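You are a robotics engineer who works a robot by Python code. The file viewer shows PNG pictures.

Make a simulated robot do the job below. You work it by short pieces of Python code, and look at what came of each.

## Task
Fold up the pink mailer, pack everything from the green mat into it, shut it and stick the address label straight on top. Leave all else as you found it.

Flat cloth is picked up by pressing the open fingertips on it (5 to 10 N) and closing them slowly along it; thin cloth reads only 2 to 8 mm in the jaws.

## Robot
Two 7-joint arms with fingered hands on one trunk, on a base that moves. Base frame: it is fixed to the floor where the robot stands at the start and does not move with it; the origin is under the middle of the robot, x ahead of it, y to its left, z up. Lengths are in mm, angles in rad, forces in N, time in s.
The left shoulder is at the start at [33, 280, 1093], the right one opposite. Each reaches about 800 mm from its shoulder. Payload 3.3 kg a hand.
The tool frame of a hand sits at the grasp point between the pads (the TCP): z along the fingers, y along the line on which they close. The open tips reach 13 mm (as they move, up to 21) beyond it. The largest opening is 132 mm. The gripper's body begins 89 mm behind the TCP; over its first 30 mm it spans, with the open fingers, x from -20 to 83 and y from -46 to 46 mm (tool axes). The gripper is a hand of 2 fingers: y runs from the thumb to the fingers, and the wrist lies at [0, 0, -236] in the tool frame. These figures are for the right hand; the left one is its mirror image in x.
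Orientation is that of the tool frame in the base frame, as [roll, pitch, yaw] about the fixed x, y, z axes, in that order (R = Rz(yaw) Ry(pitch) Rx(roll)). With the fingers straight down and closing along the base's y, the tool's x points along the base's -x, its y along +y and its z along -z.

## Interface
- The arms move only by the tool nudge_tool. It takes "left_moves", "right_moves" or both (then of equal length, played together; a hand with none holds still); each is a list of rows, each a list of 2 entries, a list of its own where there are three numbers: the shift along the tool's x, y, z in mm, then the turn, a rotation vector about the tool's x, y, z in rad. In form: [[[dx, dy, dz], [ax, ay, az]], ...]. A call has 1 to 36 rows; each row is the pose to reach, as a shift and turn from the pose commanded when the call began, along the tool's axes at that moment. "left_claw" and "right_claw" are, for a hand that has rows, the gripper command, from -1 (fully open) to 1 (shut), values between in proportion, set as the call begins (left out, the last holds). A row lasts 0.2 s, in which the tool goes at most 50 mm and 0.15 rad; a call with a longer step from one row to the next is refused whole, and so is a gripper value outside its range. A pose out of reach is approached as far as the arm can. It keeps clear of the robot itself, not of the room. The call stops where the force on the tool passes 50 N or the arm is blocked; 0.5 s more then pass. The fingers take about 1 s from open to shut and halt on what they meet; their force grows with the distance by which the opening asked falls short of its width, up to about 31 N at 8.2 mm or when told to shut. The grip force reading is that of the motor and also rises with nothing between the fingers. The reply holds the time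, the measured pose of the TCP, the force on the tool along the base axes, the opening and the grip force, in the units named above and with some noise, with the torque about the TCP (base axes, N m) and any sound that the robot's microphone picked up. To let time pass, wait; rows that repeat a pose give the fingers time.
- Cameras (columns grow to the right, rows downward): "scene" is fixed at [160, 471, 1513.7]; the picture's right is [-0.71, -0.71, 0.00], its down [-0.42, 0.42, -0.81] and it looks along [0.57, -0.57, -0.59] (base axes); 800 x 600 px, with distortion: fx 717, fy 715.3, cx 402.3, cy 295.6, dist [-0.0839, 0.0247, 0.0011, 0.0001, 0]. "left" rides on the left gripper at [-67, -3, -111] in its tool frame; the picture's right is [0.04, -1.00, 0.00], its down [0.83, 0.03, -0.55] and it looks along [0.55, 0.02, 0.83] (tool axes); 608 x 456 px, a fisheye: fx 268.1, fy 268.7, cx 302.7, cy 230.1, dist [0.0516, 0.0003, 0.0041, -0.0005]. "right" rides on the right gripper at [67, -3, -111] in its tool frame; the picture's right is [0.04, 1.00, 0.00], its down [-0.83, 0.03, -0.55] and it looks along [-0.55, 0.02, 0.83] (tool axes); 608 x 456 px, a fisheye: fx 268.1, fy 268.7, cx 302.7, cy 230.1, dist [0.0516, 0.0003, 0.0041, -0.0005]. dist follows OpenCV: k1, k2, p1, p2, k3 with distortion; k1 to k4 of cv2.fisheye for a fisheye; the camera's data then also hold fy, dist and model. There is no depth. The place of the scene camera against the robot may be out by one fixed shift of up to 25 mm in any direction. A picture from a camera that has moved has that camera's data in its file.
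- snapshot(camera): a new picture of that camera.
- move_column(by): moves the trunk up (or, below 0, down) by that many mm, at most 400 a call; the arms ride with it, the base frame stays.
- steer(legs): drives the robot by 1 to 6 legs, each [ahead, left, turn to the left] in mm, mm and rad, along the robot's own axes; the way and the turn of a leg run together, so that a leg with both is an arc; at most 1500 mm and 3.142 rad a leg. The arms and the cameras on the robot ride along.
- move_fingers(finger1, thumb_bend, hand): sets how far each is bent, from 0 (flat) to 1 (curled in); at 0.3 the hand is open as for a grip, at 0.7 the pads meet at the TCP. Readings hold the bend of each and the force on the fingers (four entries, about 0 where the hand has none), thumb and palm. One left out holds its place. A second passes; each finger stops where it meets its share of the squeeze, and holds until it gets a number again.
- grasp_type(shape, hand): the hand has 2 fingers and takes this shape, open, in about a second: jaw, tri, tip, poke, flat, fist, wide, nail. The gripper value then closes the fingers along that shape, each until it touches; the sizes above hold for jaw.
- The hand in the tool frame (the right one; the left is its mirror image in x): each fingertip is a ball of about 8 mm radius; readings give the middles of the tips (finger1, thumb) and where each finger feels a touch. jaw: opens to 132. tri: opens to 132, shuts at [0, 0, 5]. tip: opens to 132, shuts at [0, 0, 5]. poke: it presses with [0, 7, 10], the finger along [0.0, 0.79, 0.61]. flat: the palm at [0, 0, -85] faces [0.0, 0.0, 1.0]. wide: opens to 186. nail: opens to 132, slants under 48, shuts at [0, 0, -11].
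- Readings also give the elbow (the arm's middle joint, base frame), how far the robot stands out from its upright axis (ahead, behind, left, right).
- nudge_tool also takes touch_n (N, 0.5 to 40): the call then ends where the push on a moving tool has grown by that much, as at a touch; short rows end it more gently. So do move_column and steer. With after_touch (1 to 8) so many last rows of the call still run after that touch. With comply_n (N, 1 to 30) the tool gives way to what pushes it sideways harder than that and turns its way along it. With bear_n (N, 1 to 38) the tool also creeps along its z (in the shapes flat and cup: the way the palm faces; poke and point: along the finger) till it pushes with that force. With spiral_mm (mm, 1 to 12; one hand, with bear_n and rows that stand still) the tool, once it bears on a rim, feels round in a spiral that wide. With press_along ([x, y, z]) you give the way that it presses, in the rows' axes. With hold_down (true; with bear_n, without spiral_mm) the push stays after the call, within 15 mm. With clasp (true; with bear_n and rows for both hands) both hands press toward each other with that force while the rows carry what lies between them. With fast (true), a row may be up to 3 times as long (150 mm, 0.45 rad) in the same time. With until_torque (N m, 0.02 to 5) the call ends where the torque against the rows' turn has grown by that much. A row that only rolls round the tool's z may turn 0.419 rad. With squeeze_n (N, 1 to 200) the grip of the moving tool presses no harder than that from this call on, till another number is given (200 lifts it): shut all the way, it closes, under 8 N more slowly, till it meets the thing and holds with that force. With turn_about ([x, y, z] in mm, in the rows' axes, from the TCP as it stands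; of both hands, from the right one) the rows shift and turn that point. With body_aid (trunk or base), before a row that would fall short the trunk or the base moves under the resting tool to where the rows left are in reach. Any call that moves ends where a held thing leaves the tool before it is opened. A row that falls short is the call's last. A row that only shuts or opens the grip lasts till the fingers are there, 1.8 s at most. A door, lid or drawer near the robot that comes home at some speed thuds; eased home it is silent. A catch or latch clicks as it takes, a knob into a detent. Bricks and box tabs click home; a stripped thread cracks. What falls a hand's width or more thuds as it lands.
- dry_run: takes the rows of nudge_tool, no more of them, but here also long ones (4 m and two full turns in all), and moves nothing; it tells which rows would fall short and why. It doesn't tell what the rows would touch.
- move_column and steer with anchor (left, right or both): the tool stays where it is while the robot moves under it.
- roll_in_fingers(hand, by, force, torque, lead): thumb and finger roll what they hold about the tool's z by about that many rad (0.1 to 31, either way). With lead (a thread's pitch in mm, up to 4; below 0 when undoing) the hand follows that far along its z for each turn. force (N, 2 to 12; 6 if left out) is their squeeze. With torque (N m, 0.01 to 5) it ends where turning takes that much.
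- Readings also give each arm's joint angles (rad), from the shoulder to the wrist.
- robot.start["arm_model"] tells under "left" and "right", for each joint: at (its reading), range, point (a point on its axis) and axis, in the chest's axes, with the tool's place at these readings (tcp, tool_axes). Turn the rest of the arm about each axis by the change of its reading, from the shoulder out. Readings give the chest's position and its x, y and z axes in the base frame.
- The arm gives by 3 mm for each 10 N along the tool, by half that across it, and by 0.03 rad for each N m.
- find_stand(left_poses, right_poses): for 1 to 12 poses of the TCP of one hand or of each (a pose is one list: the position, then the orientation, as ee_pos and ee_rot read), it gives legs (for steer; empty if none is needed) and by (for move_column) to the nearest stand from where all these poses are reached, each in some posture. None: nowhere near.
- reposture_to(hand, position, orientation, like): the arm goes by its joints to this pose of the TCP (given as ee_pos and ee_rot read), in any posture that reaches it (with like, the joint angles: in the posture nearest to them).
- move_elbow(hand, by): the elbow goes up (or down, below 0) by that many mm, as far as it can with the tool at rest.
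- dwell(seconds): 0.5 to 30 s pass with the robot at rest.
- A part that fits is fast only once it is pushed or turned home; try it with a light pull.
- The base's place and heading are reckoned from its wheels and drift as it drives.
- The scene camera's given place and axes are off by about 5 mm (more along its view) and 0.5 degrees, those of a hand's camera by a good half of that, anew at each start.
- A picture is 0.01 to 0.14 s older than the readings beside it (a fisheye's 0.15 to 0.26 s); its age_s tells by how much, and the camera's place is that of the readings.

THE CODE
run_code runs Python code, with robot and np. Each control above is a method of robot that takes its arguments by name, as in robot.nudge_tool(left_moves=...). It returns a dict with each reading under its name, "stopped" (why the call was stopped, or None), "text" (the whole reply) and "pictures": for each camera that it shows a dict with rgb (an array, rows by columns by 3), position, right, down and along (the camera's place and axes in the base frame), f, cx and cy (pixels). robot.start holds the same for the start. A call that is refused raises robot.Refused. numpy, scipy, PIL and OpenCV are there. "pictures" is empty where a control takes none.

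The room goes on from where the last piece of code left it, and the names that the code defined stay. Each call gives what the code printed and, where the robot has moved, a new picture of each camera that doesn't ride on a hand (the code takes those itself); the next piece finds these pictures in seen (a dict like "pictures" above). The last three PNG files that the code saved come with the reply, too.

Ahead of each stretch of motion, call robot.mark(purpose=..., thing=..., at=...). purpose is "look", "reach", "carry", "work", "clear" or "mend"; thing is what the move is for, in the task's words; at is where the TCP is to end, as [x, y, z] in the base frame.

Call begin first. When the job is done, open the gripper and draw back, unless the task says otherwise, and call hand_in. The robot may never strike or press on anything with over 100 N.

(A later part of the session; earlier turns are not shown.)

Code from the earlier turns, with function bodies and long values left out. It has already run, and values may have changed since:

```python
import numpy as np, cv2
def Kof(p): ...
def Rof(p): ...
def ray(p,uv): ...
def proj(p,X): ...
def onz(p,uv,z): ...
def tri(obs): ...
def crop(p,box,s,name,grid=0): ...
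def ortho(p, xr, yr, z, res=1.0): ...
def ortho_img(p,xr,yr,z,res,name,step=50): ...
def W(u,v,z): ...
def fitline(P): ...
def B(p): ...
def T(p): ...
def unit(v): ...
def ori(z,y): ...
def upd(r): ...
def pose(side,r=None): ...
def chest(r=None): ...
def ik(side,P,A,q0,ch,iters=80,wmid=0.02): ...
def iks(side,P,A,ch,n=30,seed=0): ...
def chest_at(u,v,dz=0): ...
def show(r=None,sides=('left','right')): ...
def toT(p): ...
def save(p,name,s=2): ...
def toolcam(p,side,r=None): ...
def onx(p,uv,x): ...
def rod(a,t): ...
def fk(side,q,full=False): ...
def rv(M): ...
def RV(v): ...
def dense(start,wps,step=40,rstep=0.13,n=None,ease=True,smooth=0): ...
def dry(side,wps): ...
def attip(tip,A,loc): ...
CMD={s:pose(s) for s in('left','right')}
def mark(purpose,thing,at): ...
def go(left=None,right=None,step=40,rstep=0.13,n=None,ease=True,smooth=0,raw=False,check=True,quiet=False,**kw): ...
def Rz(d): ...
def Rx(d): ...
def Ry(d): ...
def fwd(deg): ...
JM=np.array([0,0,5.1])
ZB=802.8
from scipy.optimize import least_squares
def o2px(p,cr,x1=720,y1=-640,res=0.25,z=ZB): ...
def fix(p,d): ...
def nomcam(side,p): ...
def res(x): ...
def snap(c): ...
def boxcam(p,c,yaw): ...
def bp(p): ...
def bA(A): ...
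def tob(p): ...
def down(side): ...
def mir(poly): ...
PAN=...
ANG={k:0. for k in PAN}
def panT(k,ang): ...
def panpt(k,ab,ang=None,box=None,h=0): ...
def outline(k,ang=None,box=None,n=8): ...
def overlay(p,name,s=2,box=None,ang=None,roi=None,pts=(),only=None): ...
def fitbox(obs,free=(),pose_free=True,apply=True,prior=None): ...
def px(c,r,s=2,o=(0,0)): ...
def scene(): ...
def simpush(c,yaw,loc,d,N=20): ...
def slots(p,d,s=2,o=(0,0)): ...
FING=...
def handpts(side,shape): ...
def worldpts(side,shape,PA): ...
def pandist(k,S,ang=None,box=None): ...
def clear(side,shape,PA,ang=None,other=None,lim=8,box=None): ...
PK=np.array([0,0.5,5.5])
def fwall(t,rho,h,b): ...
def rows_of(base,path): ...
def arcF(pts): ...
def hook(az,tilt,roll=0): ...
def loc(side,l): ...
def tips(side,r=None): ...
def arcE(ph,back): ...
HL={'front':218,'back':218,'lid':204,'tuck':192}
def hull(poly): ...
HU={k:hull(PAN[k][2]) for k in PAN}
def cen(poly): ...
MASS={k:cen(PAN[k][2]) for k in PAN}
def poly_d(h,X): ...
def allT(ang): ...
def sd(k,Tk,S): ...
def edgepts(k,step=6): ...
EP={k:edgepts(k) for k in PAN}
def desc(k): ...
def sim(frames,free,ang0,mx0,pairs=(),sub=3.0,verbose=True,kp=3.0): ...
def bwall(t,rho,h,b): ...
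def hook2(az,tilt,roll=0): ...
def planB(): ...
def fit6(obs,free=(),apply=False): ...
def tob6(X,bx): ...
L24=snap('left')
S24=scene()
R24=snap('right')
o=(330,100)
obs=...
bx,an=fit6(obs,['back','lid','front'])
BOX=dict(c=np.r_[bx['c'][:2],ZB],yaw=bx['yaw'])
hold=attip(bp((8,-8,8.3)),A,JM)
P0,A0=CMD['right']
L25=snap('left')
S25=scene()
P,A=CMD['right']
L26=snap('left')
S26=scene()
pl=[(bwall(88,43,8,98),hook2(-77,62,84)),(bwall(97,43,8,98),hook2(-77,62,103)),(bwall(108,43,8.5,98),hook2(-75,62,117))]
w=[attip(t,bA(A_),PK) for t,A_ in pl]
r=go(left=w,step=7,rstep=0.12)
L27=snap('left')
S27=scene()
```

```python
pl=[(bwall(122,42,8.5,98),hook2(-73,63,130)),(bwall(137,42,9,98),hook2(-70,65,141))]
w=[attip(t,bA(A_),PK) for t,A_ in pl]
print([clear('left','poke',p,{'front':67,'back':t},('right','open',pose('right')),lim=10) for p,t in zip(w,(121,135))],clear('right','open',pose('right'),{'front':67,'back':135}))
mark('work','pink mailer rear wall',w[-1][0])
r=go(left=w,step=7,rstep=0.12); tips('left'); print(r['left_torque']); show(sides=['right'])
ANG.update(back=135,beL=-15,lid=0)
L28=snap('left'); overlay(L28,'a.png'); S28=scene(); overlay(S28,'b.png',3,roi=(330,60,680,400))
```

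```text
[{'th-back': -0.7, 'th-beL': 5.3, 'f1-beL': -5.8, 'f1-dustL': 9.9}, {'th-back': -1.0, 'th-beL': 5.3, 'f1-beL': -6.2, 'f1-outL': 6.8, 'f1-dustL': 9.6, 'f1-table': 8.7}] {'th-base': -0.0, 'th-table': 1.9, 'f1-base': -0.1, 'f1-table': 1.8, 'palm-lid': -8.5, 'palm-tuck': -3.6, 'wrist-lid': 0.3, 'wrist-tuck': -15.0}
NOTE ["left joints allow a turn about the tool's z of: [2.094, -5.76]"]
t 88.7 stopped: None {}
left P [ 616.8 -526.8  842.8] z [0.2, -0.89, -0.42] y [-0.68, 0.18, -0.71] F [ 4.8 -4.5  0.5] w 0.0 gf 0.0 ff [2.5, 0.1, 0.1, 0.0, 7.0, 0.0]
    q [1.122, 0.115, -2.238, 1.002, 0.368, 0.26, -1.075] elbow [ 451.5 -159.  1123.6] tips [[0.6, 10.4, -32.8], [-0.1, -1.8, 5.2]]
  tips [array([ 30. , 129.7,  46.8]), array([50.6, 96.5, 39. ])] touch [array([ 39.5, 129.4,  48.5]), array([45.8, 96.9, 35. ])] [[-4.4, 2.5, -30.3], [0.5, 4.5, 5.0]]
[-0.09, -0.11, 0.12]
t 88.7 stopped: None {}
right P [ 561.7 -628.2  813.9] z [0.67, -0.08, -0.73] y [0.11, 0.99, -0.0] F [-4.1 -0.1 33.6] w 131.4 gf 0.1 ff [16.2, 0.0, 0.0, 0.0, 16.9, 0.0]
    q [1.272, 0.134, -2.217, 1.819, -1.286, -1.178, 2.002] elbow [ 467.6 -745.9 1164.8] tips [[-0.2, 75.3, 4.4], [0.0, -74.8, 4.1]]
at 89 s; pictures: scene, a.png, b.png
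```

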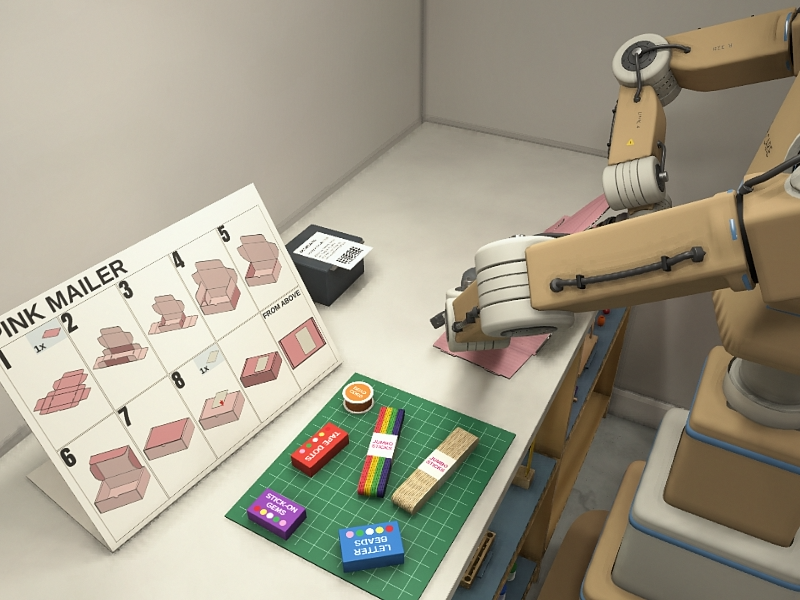

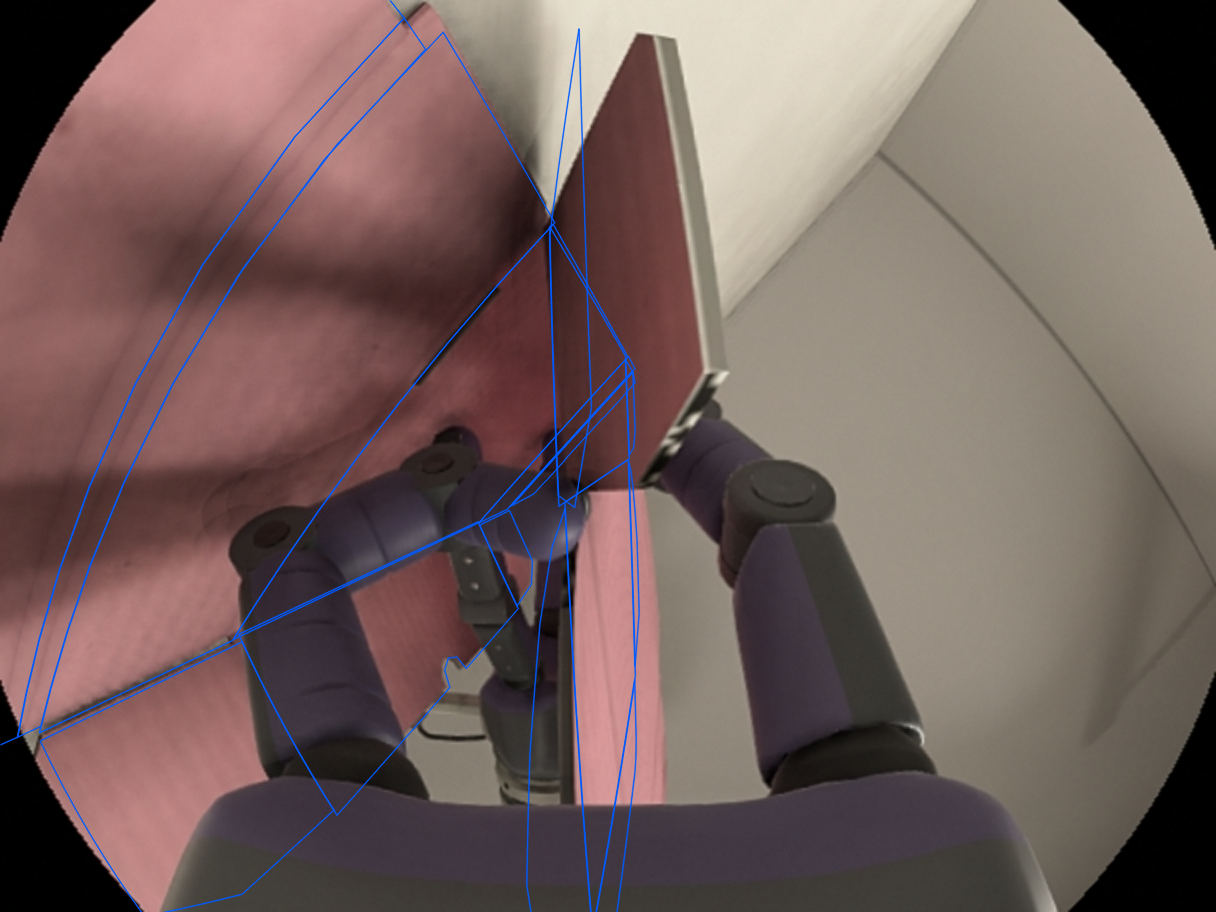

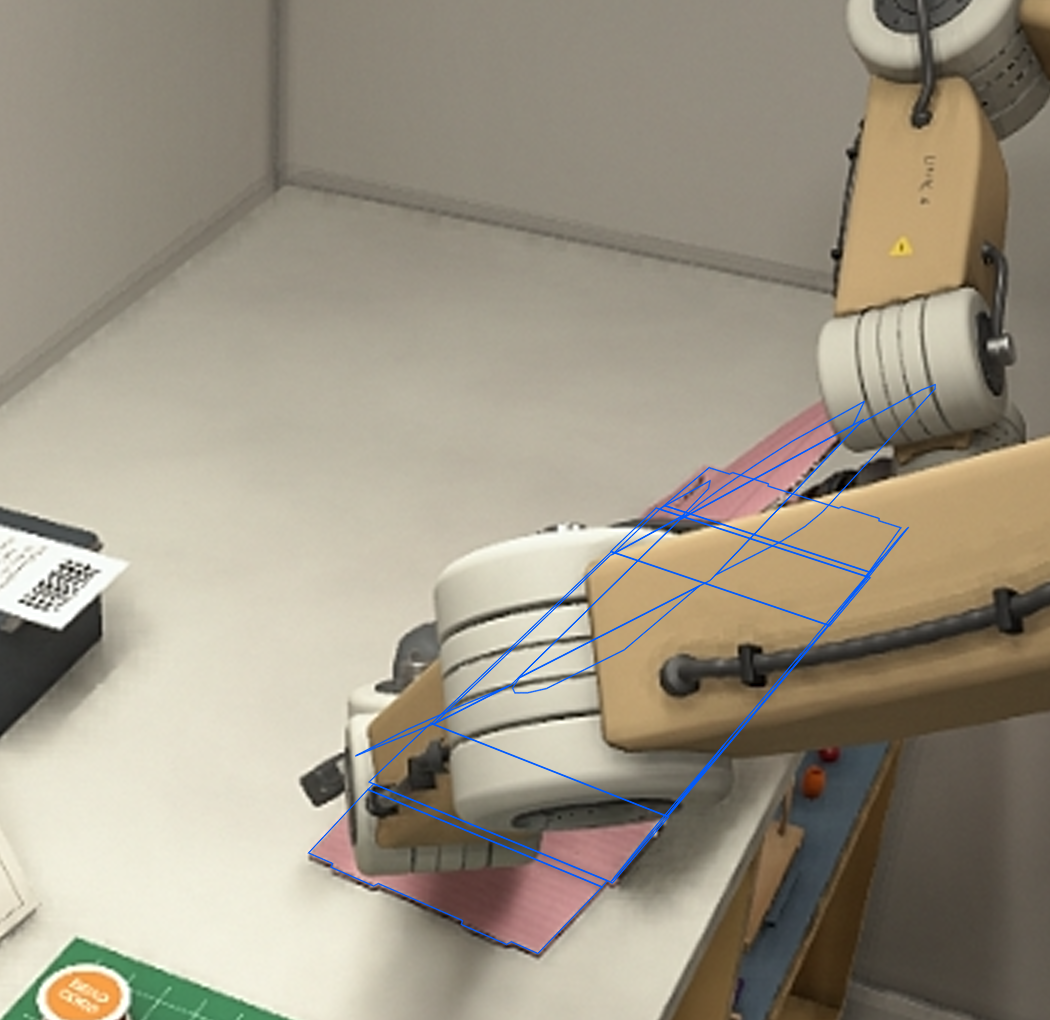

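```python
import inspect
def crease(k,mxk,soft=1.0):
    m=max(mxk,9.); Menv=np.interp(m,[9,22,40,79,100,140,180],[.26,.36,.30,.22,.18,.18,.2])*HL[k]/218*soft
    rest=np.interp(m,[9,25,38,100,180],[0,7,14.5,48,85]); return Menv*1000/np.radians(m-rest),rest
def sim(frames,free,ang0,mx0,pairs=(),sub=3.0,verbose=True,kp=3.0,soft={}):
    ang=dict(ang0); mx=dict(mx0); moved=sorted({c for k in free for c in desc(k)}); log=[]
    def pts(fr):
        S=[];nm=[]
        for side,shape,PA in fr:
            for n,v in worldpts(side,shape,PA).items():
                S.append(np.c_[(v[:,:3]-BOX['c'])@Rz(BOX['yaw']),v[:,3]]); nm+=[side[0]+n]*len(v)
        return np.concatenate(S),nm
    prev=None
    for fr in frames:
        S1,nm=pts(fr); n=1 if prev is None else max(1,int(np.ceil(np.linalg.norm((S1-prev)[:42,:3],axis=1).max()/sub)))
        for j in list(range(1,n+1))+[n]:
            S=S1 if prev is None else prev+(S1-prev)*j/n
            Ts=allT(ang); near={k:S[sd(k,Ts[k],S)<25] for k in moved}; xp=np.array([ang.get(k,0.) for k in free],float)
            kr=np.array([crease(k,mx.get(k,0),soft.get(k,1)) for k in free])
            def f(x):
                an=dict(ang); an.update(zip(free,x)); Ts=allT(an)
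                r=[np.sqrt(kr[:,0])*np.radians(x-kr[:,1])]
                r.append([np.sqrt(2*(500+sum(MASS[k][0]*0.45e-6*9.81*(Ts[k][0]@MASS[k][1]+Ts[k][1])[2] for k in moved)))])
                for k in moved:
                    if len(near[k]): r.append(np.sqrt(kp)*np.minimum(sd(k,Ts[k],near[k]),0))
                    r.append(np.sqrt(kp)*np.minimum((np.c_[HU[k],np.zeros(len(HU[k]))]@Ts[k][0].T+Ts[k][1])[:,2]+0.2+1.9*(1-abs(Ts[k][0][2,2])),0)*(0 if k.startswith('in') and an.get(k,0)>45 else 1))
                for a_,b_ in pairs:
                    E=EP[a_]@Ts[a_][0].T+Ts[a_][1]; r.append(np.sqrt(kp)*np.minimum(sd(b_,Ts[b_],np.c_[E,np.full(len(E),1.0)]),0))
                return np.concatenate(r)
            st=sub*1.6
            s=least_squares(f,xp,bounds=(xp-st,xp+st),max_nfev=20,x_scale=1.0); ang.update(zip(free,s.x))
            for k in free: mx[k]=max(mx.get(k,0),ang[k])
        prev=S1; Ts=allT(ang); con={}
        for k in PAN:
            dd=sd(k,Ts[k],S1)
            for i in np.where(dd<-0.03)[0]: con[nm[i]+'-'+k]=round(con.get(nm[i]+'-'+k,0)-kp*float(dd[i]),1)
        con={k:v for k,v in con.items() if not(k.endswith('-base') and k[0]!=fr[0][0][0])}
        for a_,b_ in pairs:
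            E=EP[a_]@Ts[a_][0].T+Ts[a_][1]; fz=-kp*np.minimum(sd(b_,Ts[b_],np.c_[E,np.full(len(E),1.0)]),0).sum()
            if fz>0.05: con[a_+'/'+b_]=round(float(fz),1)
        zt=(S1[:,2]-S1[:,3])[[x[0]==fr[0][0][0] for x in nm]].min()
        log.append((dict(ang),con))
        if verbose: print({k:round(ang[k]) for k in free},con,'low',round(zt,1))
    return ang,mx,log
FING['half']=dict(th=[(-30,-92),(-39,-41),(-40,-10),(-38,13)],f1=[(30,-92),(39,-41),(40,-10),(38,13)])
def earpt(ear,th_,ph,s,rho,h=9.5):
    wall='back' if ear[0]=='b' else 'front'; g=1 if ear[2]=='L' else -1; f=1 if ear[0]=='b' else -1
    return panpt(ear,(f*(73.5+rho),g*(109+s)),{wall:th_,ear:ph},h=-h)[0]
MX={'front':140,'back':132,'beL':39}
holdR2=attip(bp((0,-42,8.5)),bA(fwd(20)),np.array([0,0,13]))
plB=[(bwall(90,42,8.5,98),hook2(-77,62,95)),(earpt('beL',86,5,30,36),hook2(-77,60,92)),(earpt('beL',87,12,52,34),hook2(-77,56,90)),(earpt('beL',87,35,52,34),hook2(-77,54,90)),(earpt('beL',78,60,52,34),hook2(-75,52,90)),(earpt('beL',66,85,52,34),hook2(-72,50,90)),(earpt('beL',55,110,52,32),hook2(-68,50,90)),(earpt('beL',48,138,50,30),hook2(-65,50,90))]
w=[attip(t,bA(A_),PK) for t,A_ in plB]
for soft in({},{'beL':1.4}):
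    an,mx,log=sim([[('left','poke',p),('right','half',holdR2)] for p in w],['back','beL'],{'front':67,'back':89,'beL':0},MX,pairs=[('beL','outL')],soft=soft)
print([tob(t) for t,_ in plB]); print([clear('left','poke',p,l[0],('right','half',holdR2),lim=6) for p,l in zip(w,log)])
print(dry('left',w))
```

```text
{'back': 88, 'beL': 9} {'lth-back': 3.0, 'lf1-beL': 1.0} low 15.1
{'back': 77, 'beL': 13} {'lth-beL': 3.7, 'lf1-beL': 2.0} low 13.5
{'back': 63, 'beL': 25} {'lth-beL': 0.7} low 22.1
{'back': 68, 'beL': 42} {'lth-beL': 1.5} low 27.0
{'back': 59, 'beL': 63} {'lth-beL': 1.2} low 33.6
{'back': 55, 'beL': 85} {'lth-beL': 1.0} low 43.7
{'back': 50, 'beL': 108} {'lth-beL': 0.9} low 47.8
{'back': 45, 'beL': 136} {'lth-beL': 1.0} low 40.9
{'back': 88, 'beL': 9} {'lth-back': 3.3, 'lf1-beL': 1.3} low 15.1
{'back': 77, 'beL': 13} {'lth-beL': 3.9, 'lf1-beL': 2.1} low 13.5
{'back': 65, 'beL': 24} {'lth-beL': 0.8} low 22.1
{'back': 79, 'beL': 38} {'lth-beL': 2.0} low 27.0
{'back': 77, 'beL': 59} {'lth-beL': 2.0} low 33.6
{'back': 56, 'beL': 85} {'lth-beL': 1.4} low 43.7
{'back': 49, 'beL': 108} {'lth-beL': 1.3} low 47.8
{'back': 42, 'beL': 135} {'lth-beL': 1.3} low 40.9
[array([82., 98., 41.]), array([ 82. , 139.6,  34.7]), array([ 73. , 161.7,  33.3]), array([ 52.6, 156.6,  34.3]), array([ 40.8, 142.5,  40.9]), array([ 40.7, 122.2,  51. ]), array([49.4, 99.4, 55.1]), array([63.9, 77.7, 48.2])]
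[{'th-back': -1.3, 'th-beL': 3.9, 'f1-beL': -0.3}, {'th-beL': -1.4, 'f1-beL': -0.6}, {'th-beL': -0.4}, {'th-beL': -0.8}, {'th-beL': -0.8}, {'th-beL': -0.6}, {'th-beL': -0.6}, {'th-beL': -0.7}]
every row is in reach
left fingertips at the last pose, as now bent (base frame): [[738.0, -321.0, 873.0], [764.0, -338.0, 848.0]]
at 89 s; pictures: scene
```

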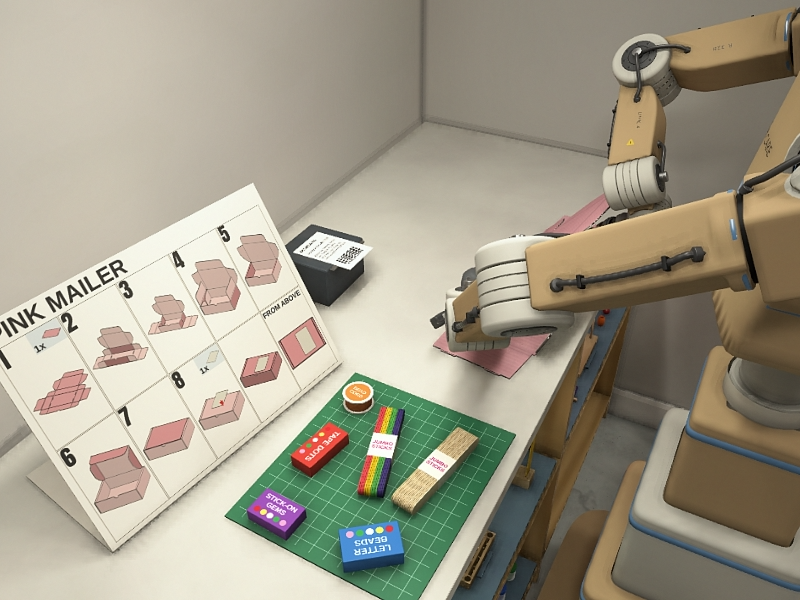

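```python
ret=[(bwall(120,42,8.5,98),hook2(-73,63,128)),(bwall(100,42,8.5,98),hook2(-76,62,105)),(bwall(82,42,8.5,100),hook2(-77,62,86)),(bwall(68,42,8.5,104),hook2(-77,61,76)),(earpt('beL',62,8,28,37),hook2(-77,60,76)),(earpt('beL',62,14,52,34),hook2(-77,56,82))]
fold=[(earpt('beL',70,40,52,34),hook2(-77,54,90)),(earpt('beL',66,62,52,34),hook2(-75,52,90)),(earpt('beL',57,85,52,34),hook2(-72,50,90)),(earpt('beL',50,110,52,32),hook2(-68,50,90)),(earpt('beL',45,140,50,30),hook2(-65,50,90))]
w1=[attip(t,bA(A_),PK) for t,A_ in ret]; w2=[attip(t,bA(A_),PK) for t,A_ in fold]
an,mx,log=sim([[('left','poke',p),('right','open',pose('right'))] for p in w1[2:]+w2],['back','beL'],{'front':67,'back':80,'beL':0},MX,pairs=[('beL','outL')])
print([clear('left','poke',p,l[0],('right','open',pose('right')),lim=6) for p,l in zip(w1[2:]+w2,log)],dry('left',w1+w2))
mark('work','pink mailer left rear ear',w2[-1][0])
r=go(left=w1,step=12,rstep=0.13); tips('left')
ANG.update(back=62,beL=14,lid=0)
L29=snap('left'); overlay(L29,'a.png'); S29=scene(); overlay(S29,'b.png',3,roi=(330,60,680,400))
```

```text
{'back': 81, 'beL': 10} {'lth-back': 1.3} low 12.9
{'back': 67, 'beL': 15} {'lth-back': 0.6} low 12.1
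{'back': 56, 'beL': 16} {} low 9.5
{'back': 56, 'beL': 17} {'lth-beL': 0.1} low 20.2
{'back': 76, 'beL': 36} {'lth-beL': 1.4} low 33.0
{'back': 86, 'beL': 51} {'lth-beL': 2.1} low 40.0
{'back': 56, 'beL': 84} {'lth-beL': 1.1} low 48.2
{'back': 49, 'beL': 109} {'lth-beL': 0.9} low 49.7
{'back': 44, 'beL': 138} {'lth-beL': 1.0} low 40.6
[{'th-back': -0.5, 'th-beL': 3.1, 'f1-beL': 0.7}, {'th-back': -0.3, 'th-beL': 1.3, 'f1-beL': 0.8}, {'th-beL': -0.1, 'f1-beL': 1.0}, {'th-beL': -0.1}, {'th-beL': -0.6}, {'th-beL': -0.9}, {'th-beL': -0.5}, {'th-beL': -0.5}, {'th-beL': -0.6}] every row is in reach
left fingertips at the last pose, as now bent (base frame): [[741.0, -322.0, 873.0], [768.0, -339.0, 848.0]]
NOTE ["left joints allow a turn about the tool's z of: [3.316, -4.014]"]
t 92.2 stopped: None {}
left P [ 660.2 -465.2  835.2] z [0.09, -0.82, -0.56] y [-0.98, -0.18, 0.12] F [0.1 0.5 0.4] w 0.0 gf 0.0 ff [0.1, 0.1, 0.0, 0.1, 0.6, 0.0]
    q [1.087, 0.129, -1.707, 0.684, -0.401, 0.588, -0.611] elbow [ 452.2 -158.5 1125.5] tips [[0.6, 10.4, -32.8], [0.8, -0.4, 5.3]]
  tips [array([ 67.6, 190.4,  52.4]), array([ 85. , 162.8,  30.1])] touch [None, array([ 76.3, 162. ,  32.2])] [None, [0.7, 8.3, 3.1]]
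at 92 s; pictures: scene, a.png, b.png
```

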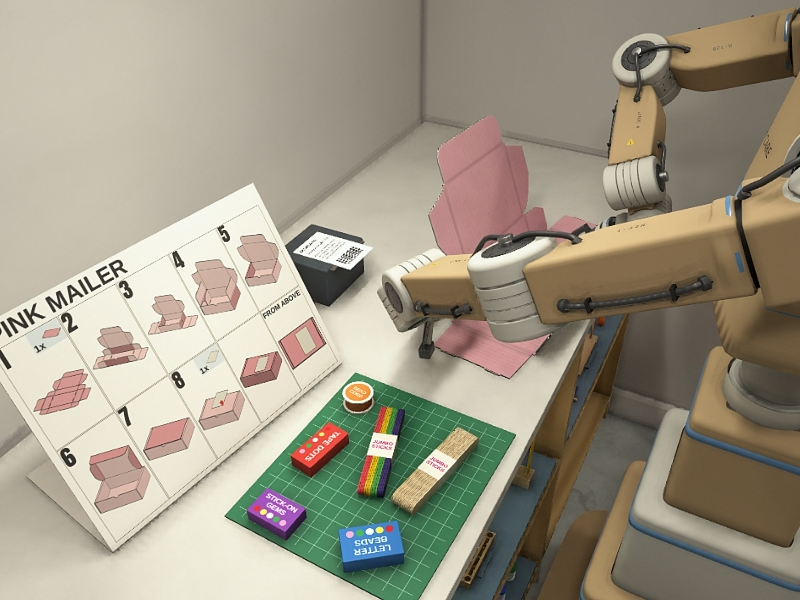

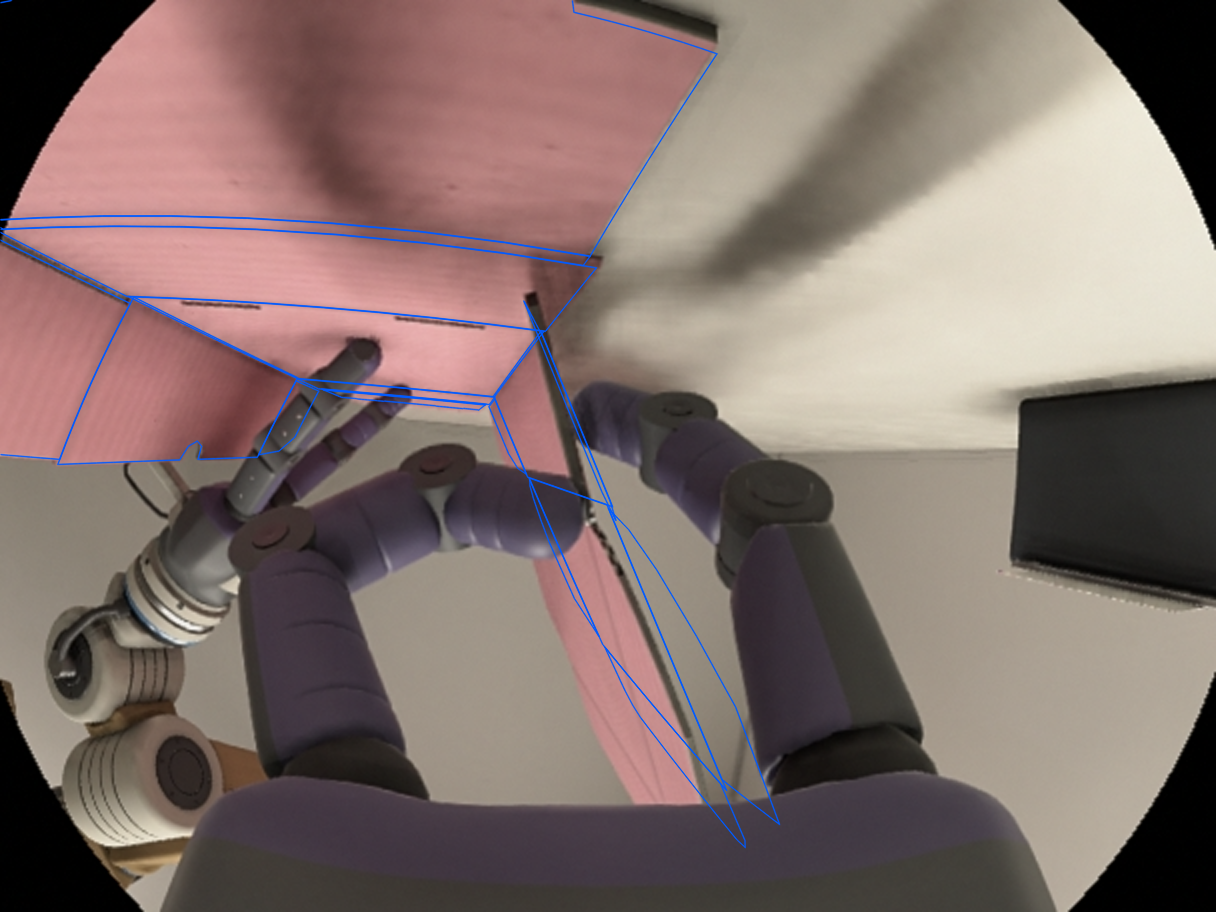

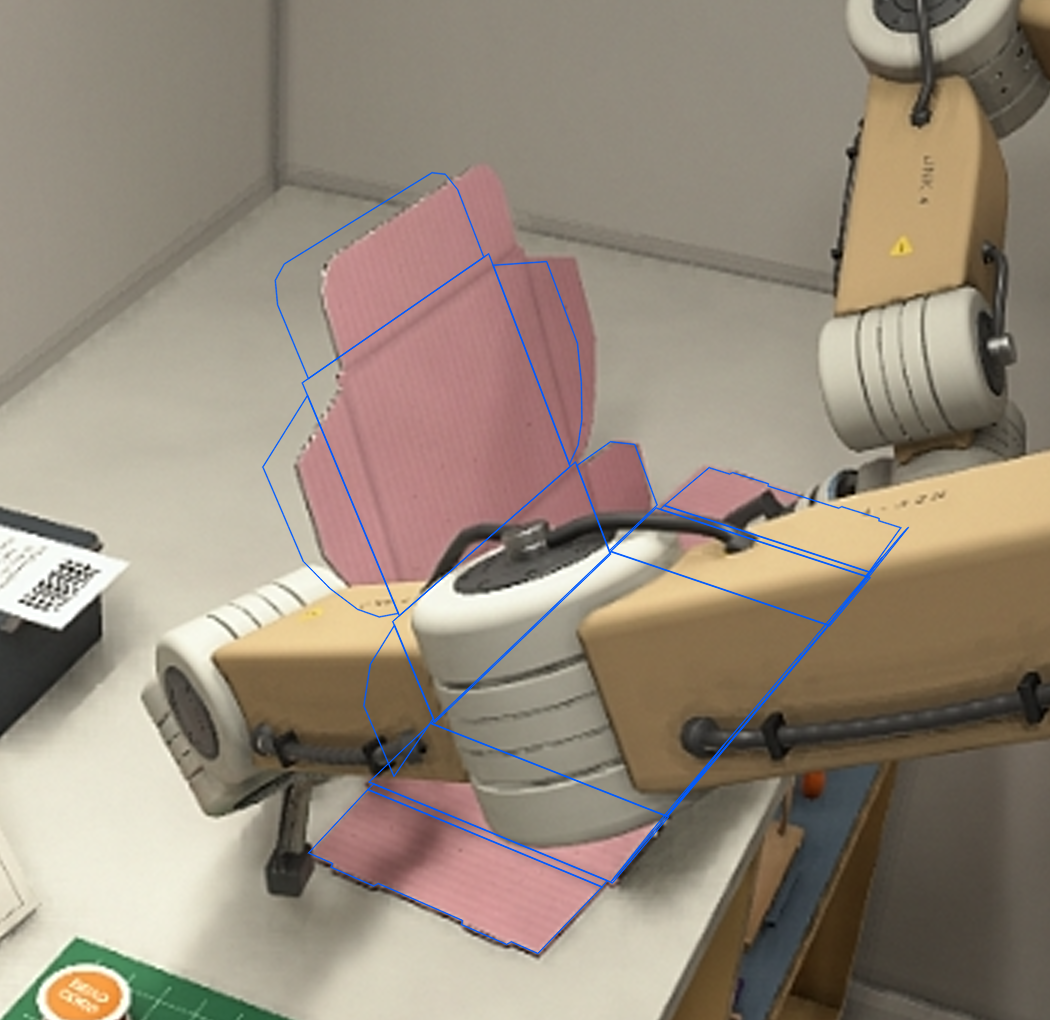

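```python
fold=[(earpt('beL',74,38,50,31),hook2(-77,54,88)),(earpt('beL',72,62,50,30),hook2(-75,52,90)),(earpt('beL',63,86,50,30),hook2(-72,50,90)),(earpt('beL',55,112,50,30),hook2(-68,50,90)),(earpt('beL',50,142,50,30),hook2(-65,50,90))]
w2=[attip(t,bA(A_),PK) for t,A_ in fold]
mark('work','pink mailer left rear ear',w2[-1][0])
r=go(left=w2,step=10,rstep=0.13); tips('left')
ANG.update(back=50,beL=140,lid=0)
L30=snap('left'); overlay(L30,'a.png'); S30=scene(); overlay(S30,'b.png',3,roi=(330,60,680,400))
```

```text
NOTE ["left joints allow a turn about the tool's z of: [3.316, -3.316]"]
t 96.0 stopped: None {}
left P [ 626.9 -548.8  853.1] z [0.24, -0.72, -0.65] y [-0.95, -0.31, -0.0] F [ 0.5  0.3 -0.5] w 0.0 gf 0.0 ff [0.0, 0.0, 0.0, 0.0, 0.4, 0.0]
    q [1.052, 0.096, -1.58, 1.114, -0.442, -0.075, -0.524] elbow [ 450.  -171.8 1118.5] tips [[0.6, 10.4, -32.8], [0.8, -0.4, 5.3]]
  tips [array([40.6, 98.2, 72. ]), array([62.7, 76.4, 47.5])] touch [None, array([64.2, 65.7, 45. ])] [None, [5.6, 2.8, 14.7]]
at 96 s; pictures: scene, a.png, b.png
```

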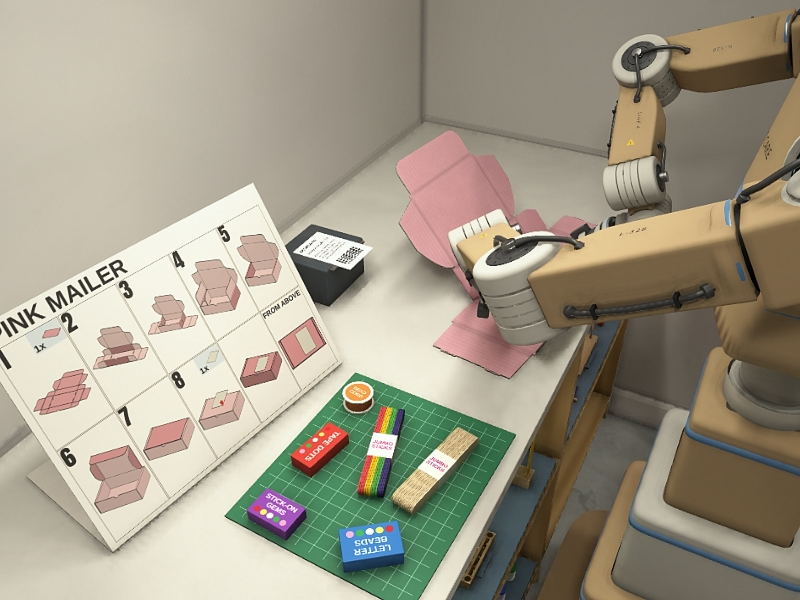

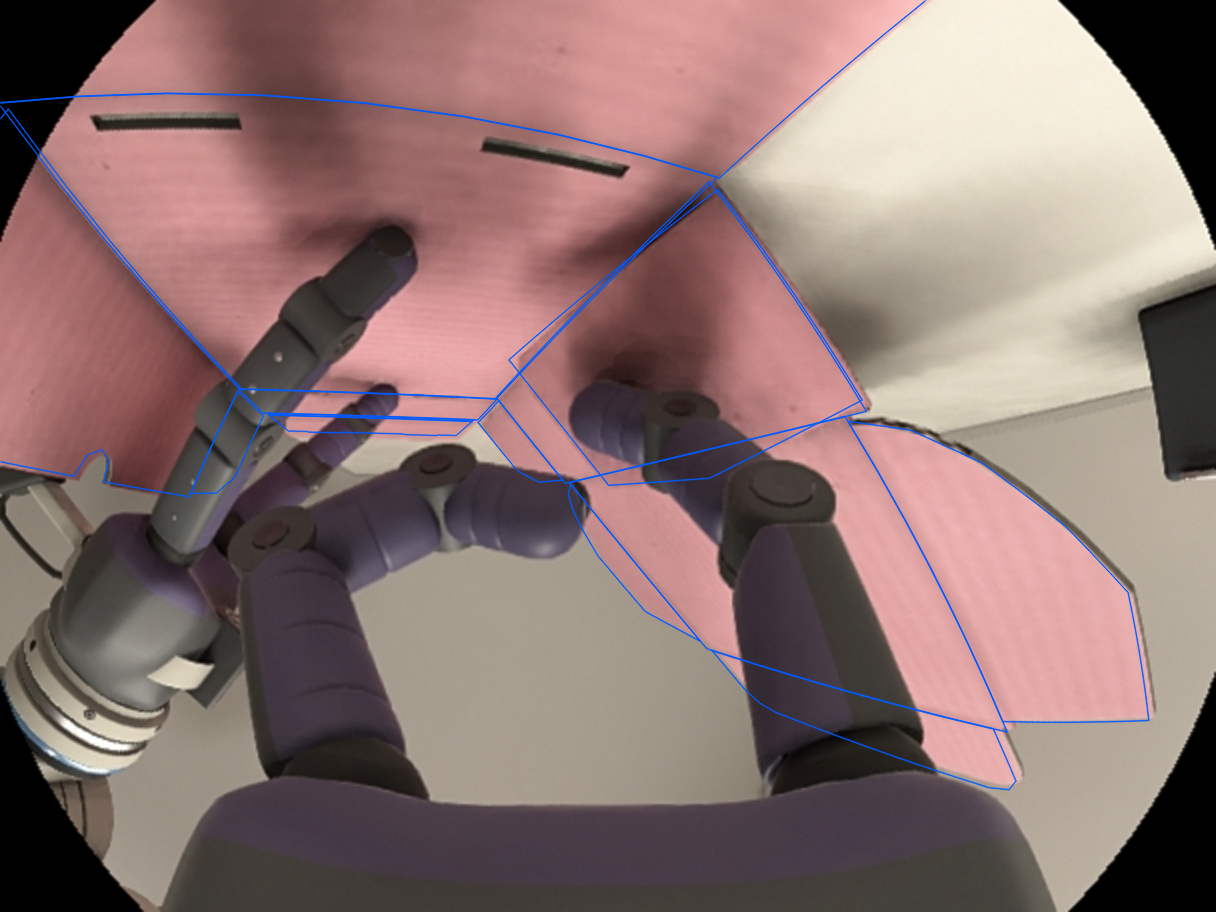

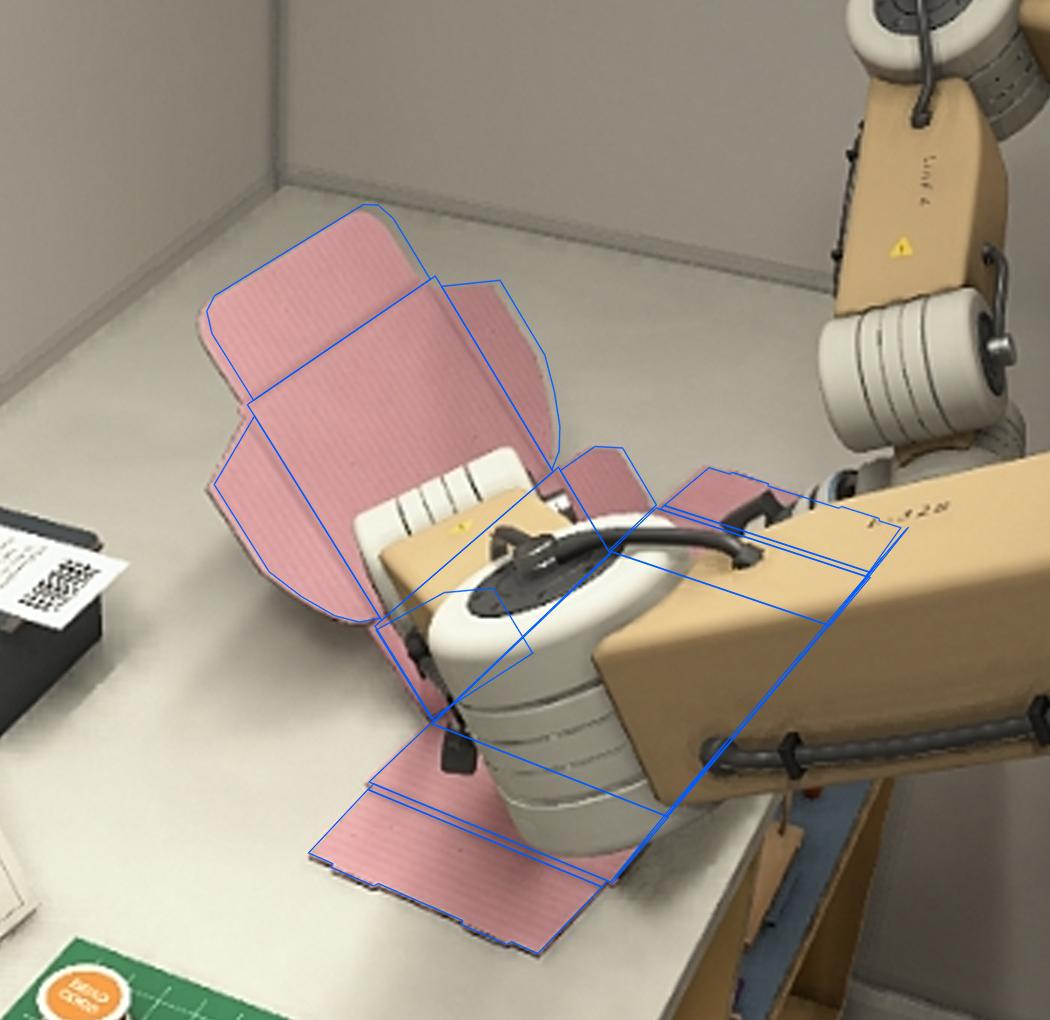

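```python
MX['beL']=143
back_=[(earpt('beL',55,112,50,30),hook2(-68,50,88)),(earpt('beL',62,82,52,30),hook2(-72,50,80)),(bp((25,158,45)),hook2(-75,50,68))]
w=[attip(t,bA(A_),PK) for t,A_ in back_]
mark('clear','pink mailer left rear ear',w[-1][0])
r=go(left=w,step=18,rstep=0.13); tips('left')
ANG.update(back=64,beL=68)
L31=snap('left'); overlay(L31,'a.png'); S31=scene(); overlay(S31,'b.png',3,roi=(330,60,680,400))
plF=[(earpt('feL',67,0,52,36,16),hook2(-70,48,0)),(earpt('feL',80,5,52,35),hook2(-70,48,0)),(earpt('feL',88,22,52,33),hook2(-72,48,0)),(earpt('feL',86,45,52,31),hook2(-74,48,0)),(earpt('feL',76,66,52,30),hook2(-76,46,0)),(earpt('feL',66,88,50,30),hook2(-80,45,0)),(earpt('feL',57,113,50,30),hook2(-84,45,0)),(earpt('feL',52,143,50,30),hook2(-88,45,0))]
wF=[attip(t,bA(A_),PK) for t,A_ in plF]
for soft in({},{'feL':0.7}):
    an,mx,log=sim([[('left','poke',p),('right','half',holdR2)] for p in wF],['front','feL'],{'front':67,'back':64,'beL':68},MX,pairs=[('feL','outL')],soft=soft)
print([tob(t) for t,_ in plF]); print([clear('left','poke',p,l[0],('right','half',holdR2),lim=6) for p,l in zip(wF,log)])
mid=attip(bp((-50,200,45)),bA(hook2(-72,48,25)),PK); mid2=attip(bp((-105,195,35)),bA(hook2(-70,48,0)),PK)
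print(dry('left',[mid,mid2]+wF))
```

```text
NOTE ["left joints allow a turn about the tool's z of: [3.316, -4.363]"]
t 97.8 stopped: None {}
left P [ 599.2 -462.6  851.5] z [0.11, -0.76, -0.64] y [-0.88, -0.37, 0.29] F [0.4 0.3 0. ] w 0.0 gf 0.0 ff [0.0, 0.1, 0.0, 0.0, 0.0, 0.1]
    q [1.012, 0.368, -1.482, 1.309, -0.592, 0.073, -0.34] elbow [ 437.   -88.8 1113.5] tips [[0.6, 10.4, -32.8], [0.8, -0.4, 5.3]]
  tips [array([  7.6, 181.6,  73.2]), array([ 24.3, 158.5,  45.7])] touch [None, array([ 26. , 147.7,  44. ])] [None, [5.6, 2.8, 14.7]]
{'front': 66, 'feL': 0} {} low 15.0
{'front': 78, 'feL': 5} {'lth-feL': 0.8} low 21.6
{'front': 91, 'feL': 19} {'lth-feL': 1.9} low 21.2
{'front': 77, 'feL': 47} {'lth-feL': 1.5} low 20.9
{'front': 72, 'feL': 66} {'lth-feL': 1.3} low 28.3
{'front': 67, 'feL': 87} {'lth-feL': 1.1} low 36.6
{'front': 61, 'feL': 113} {'lth-feL': 1.0} low 41.1
{'front': 55, 'feL': 144} {'lth-feL': 1.0} low 35.4
{'front': 66, 'feL': 0} {} low 15.0
{'front': 76, 'feL': 7} {'lth-feL': 0.7} low 21.6
{'front': 83, 'feL': 24} {'lth-feL': 1.4} low 21.2
{'front': 72, 'feL': 49} {'lth-feL': 1.0} low 20.9
{'front': 70, 'feL': 67} {'lth-feL': 0.9} low 28.3
{'front': 67, 'feL': 87} {'lth-feL': 0.8} low 36.6
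{'front': 62, 'feL': 113} {'lth-feL': 0.7} low 41.1
{'front': 58, 'feL': 145} {'lth-feL': 0.7} low 35.4
[array([-101.6,  161. ,   26.4]), array([-83.6, 161.6,  33. ]), array([-63.2, 160.5,  32.6]), array([-45.1, 151.9,  32.3]), array([-38.1, 138.1,  38.9]), array([-40.3, 119.4,  46.8]), array([-48.4,  97.5,  51.3]), array([-62.8,  74.3,  45.6])]
[{}, {'th-feL': -0.4}, {'th-feL': -0.6}, {'th-feL': -0.4}, {'th-feL': -0.4}, {'th-feL': -0.4}, {'th-feL': -0.4}, {'th-feL': -0.5}]
every row is in reach
left fingertips at the last pose, as now bent (base frame): [[637.0, -347.0, 883.0], [641.0, -366.0, 849.0]]
at 98 s; pictures: scene, a.png, b.png
```

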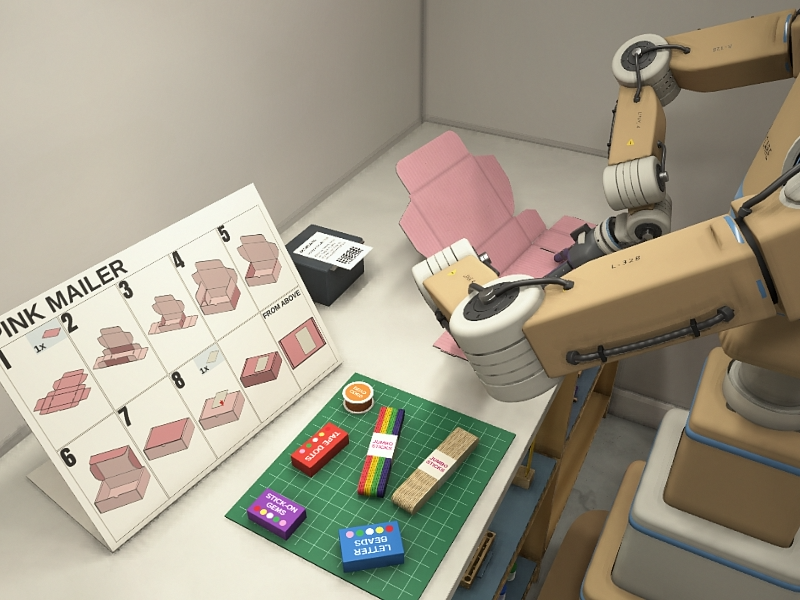

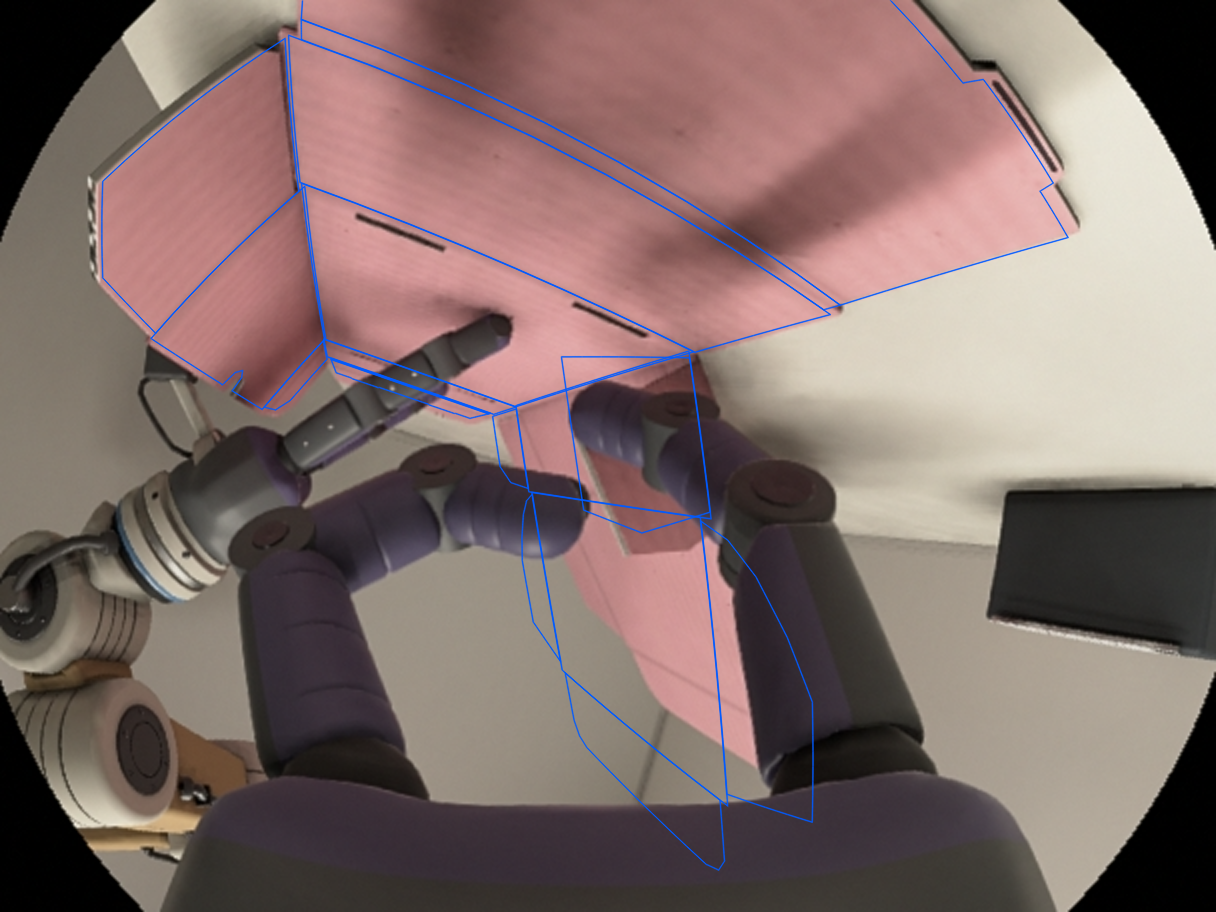

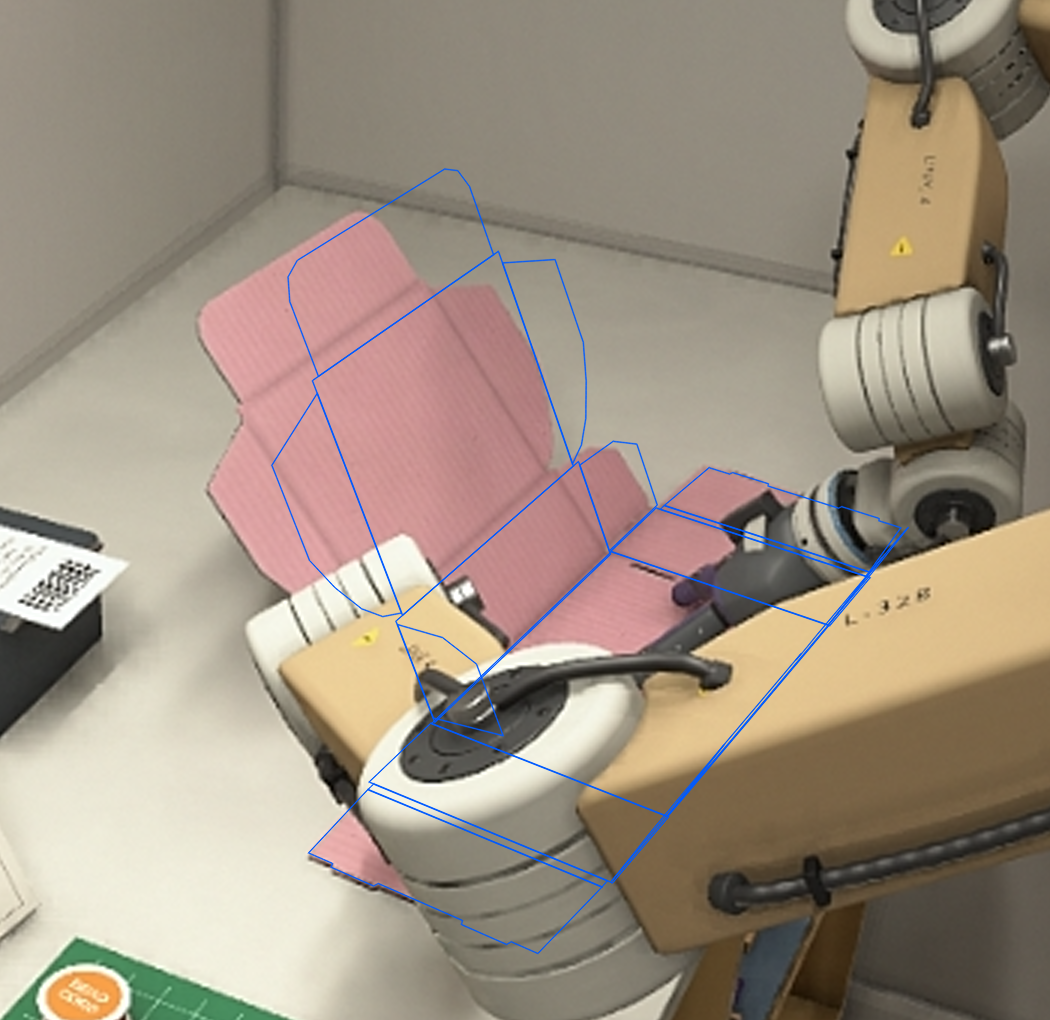

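```python
o=(330,60); ANG.update(back=49,beL=70)
fitbox(slots(L31,dict(LFn=(357,215),LFf=(445,248),LBn=(574,304),LBf=(646,336)))+[(L31,'inL',(68,246),px(1075,230)),(L31,'feL',(-120,178),px(98,180)),(L31,'front',(-138,109),px(150,341)),(L31,'beL',(120,178),px(630,553)),(L31,'beL',(133,153),px(690,549)),(S31,'dustL',(256,157),px(208,490,3,o)),(S31,'dustR',(256,-157),px(490,286,3,o)),(S31,'inL',(68,246),px(309,853,3,o)),(S31,'back',(138.5,-105),px(551,470,3,o))]+slots(S31,dict(RBf=(632,564)),3,o),free=['back','beL','front','lid'])
```

```text
fit [ 558.8 -620.6  802.8] -6.28 {'back': np.float64(47.6), 'beL': np.float64(71.0), 'front': np.float64(66.8), 'lid': np.float64(1.9)} res [ 0.7 -1.8 -0.3 -1.5  0.1 -1.9  0.  -1.4 -1.1  0.6  0.9  0.1  0.5 -1.5  0.6 -0.1 -0.9 -0.8 -0.4 -0.3 -0.4 -1.1 -0.2  0.7 -1.5  0.3 -0.7  0. ]
at 98 s; pictures: none, as the robot has not moved
```

```python
MX['beL']=143
fold=[(earpt('beL',48,78,52,30,12),hook2(-72,50,78)),(earpt('beL',48,108,52,30),hook2(-68,50,84)),(earpt('beL',47,140,52,28),hook2(-63,48,84)),(earpt('beL',45,162,52,27,10),hook2(-58,46,84)),(earpt('beL',43,177,52,27,10),hook2(-55,45,84))]
w2=[attip(t,bA(A_),PK) for t,A_ in fold]
an,mx,log=sim([[('left','poke',p),('right','open',pose('right'))] for p in w2],['back','beL'],{'front':67,'back':48,'beL':71},{**MX,'back':112})
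print([clear('left','poke',p,l[0],('right','open',pose('right')),lim=6) for p,l in zip(w2,log)])
mark('work','pink mailer left rear ear',w2[-1][0])
r=go(left=w2,step=16,rstep=0.13); tips('left')
ANG.update(back=44,beL=172)
L32=snap('left'); overlay(L32,'a.png')
```

```text
{'back': 45, 'beL': 75} {'lth-beL': 0.1} low 46.7
{'back': 43, 'beL': 107} {'lth-beL': 0.5} low 49.1
{'back': 39, 'beL': 136} {'lth-beL': 0.8} low 39.7
{'back': 37, 'beL': 157} {'lth-beL': 1.0} low 28.5
{'back': 35, 'beL': 171} {'lth-beL': 1.0} low 19.0
[{'th-beL': -0.2}, {'th-beL': -0.3}, {'th-beL': -0.5}, {'th-beL': -0.6}, {'th-beL': -0.6}]
NOTE ["left joints allow a turn about the tool's z of: [3.491, -1.92]"]
t 100.3 stopped: None {}
left P [ 648.  -568.2  833.7] z [0.34, -0.62, -0.71] y [-0.84, -0.54, 0.07] F [-0.9  0.6  0.6] w 0.0 gf 0.0 ff [0.1, 0.0, 0.0, 0.0, 1.0, 0.0]
    q [1.014, -0.07, -1.524, 0.918, -0.468, -0.236, -0.363] elbow [ 436.6 -214.8 1111.3] tips [[0.6, 10.4, -32.8], [-0.7, 1.0, 5.0]]
  tips [array([61.9, 74. , 55.3]), array([83.8, 58.7, 26.9])] touch [None, array([85.7, 58. , 18.1])] [None, [-5.7, -0.7, 12.4]]
at 100 s; pictures: scene, a.png
```

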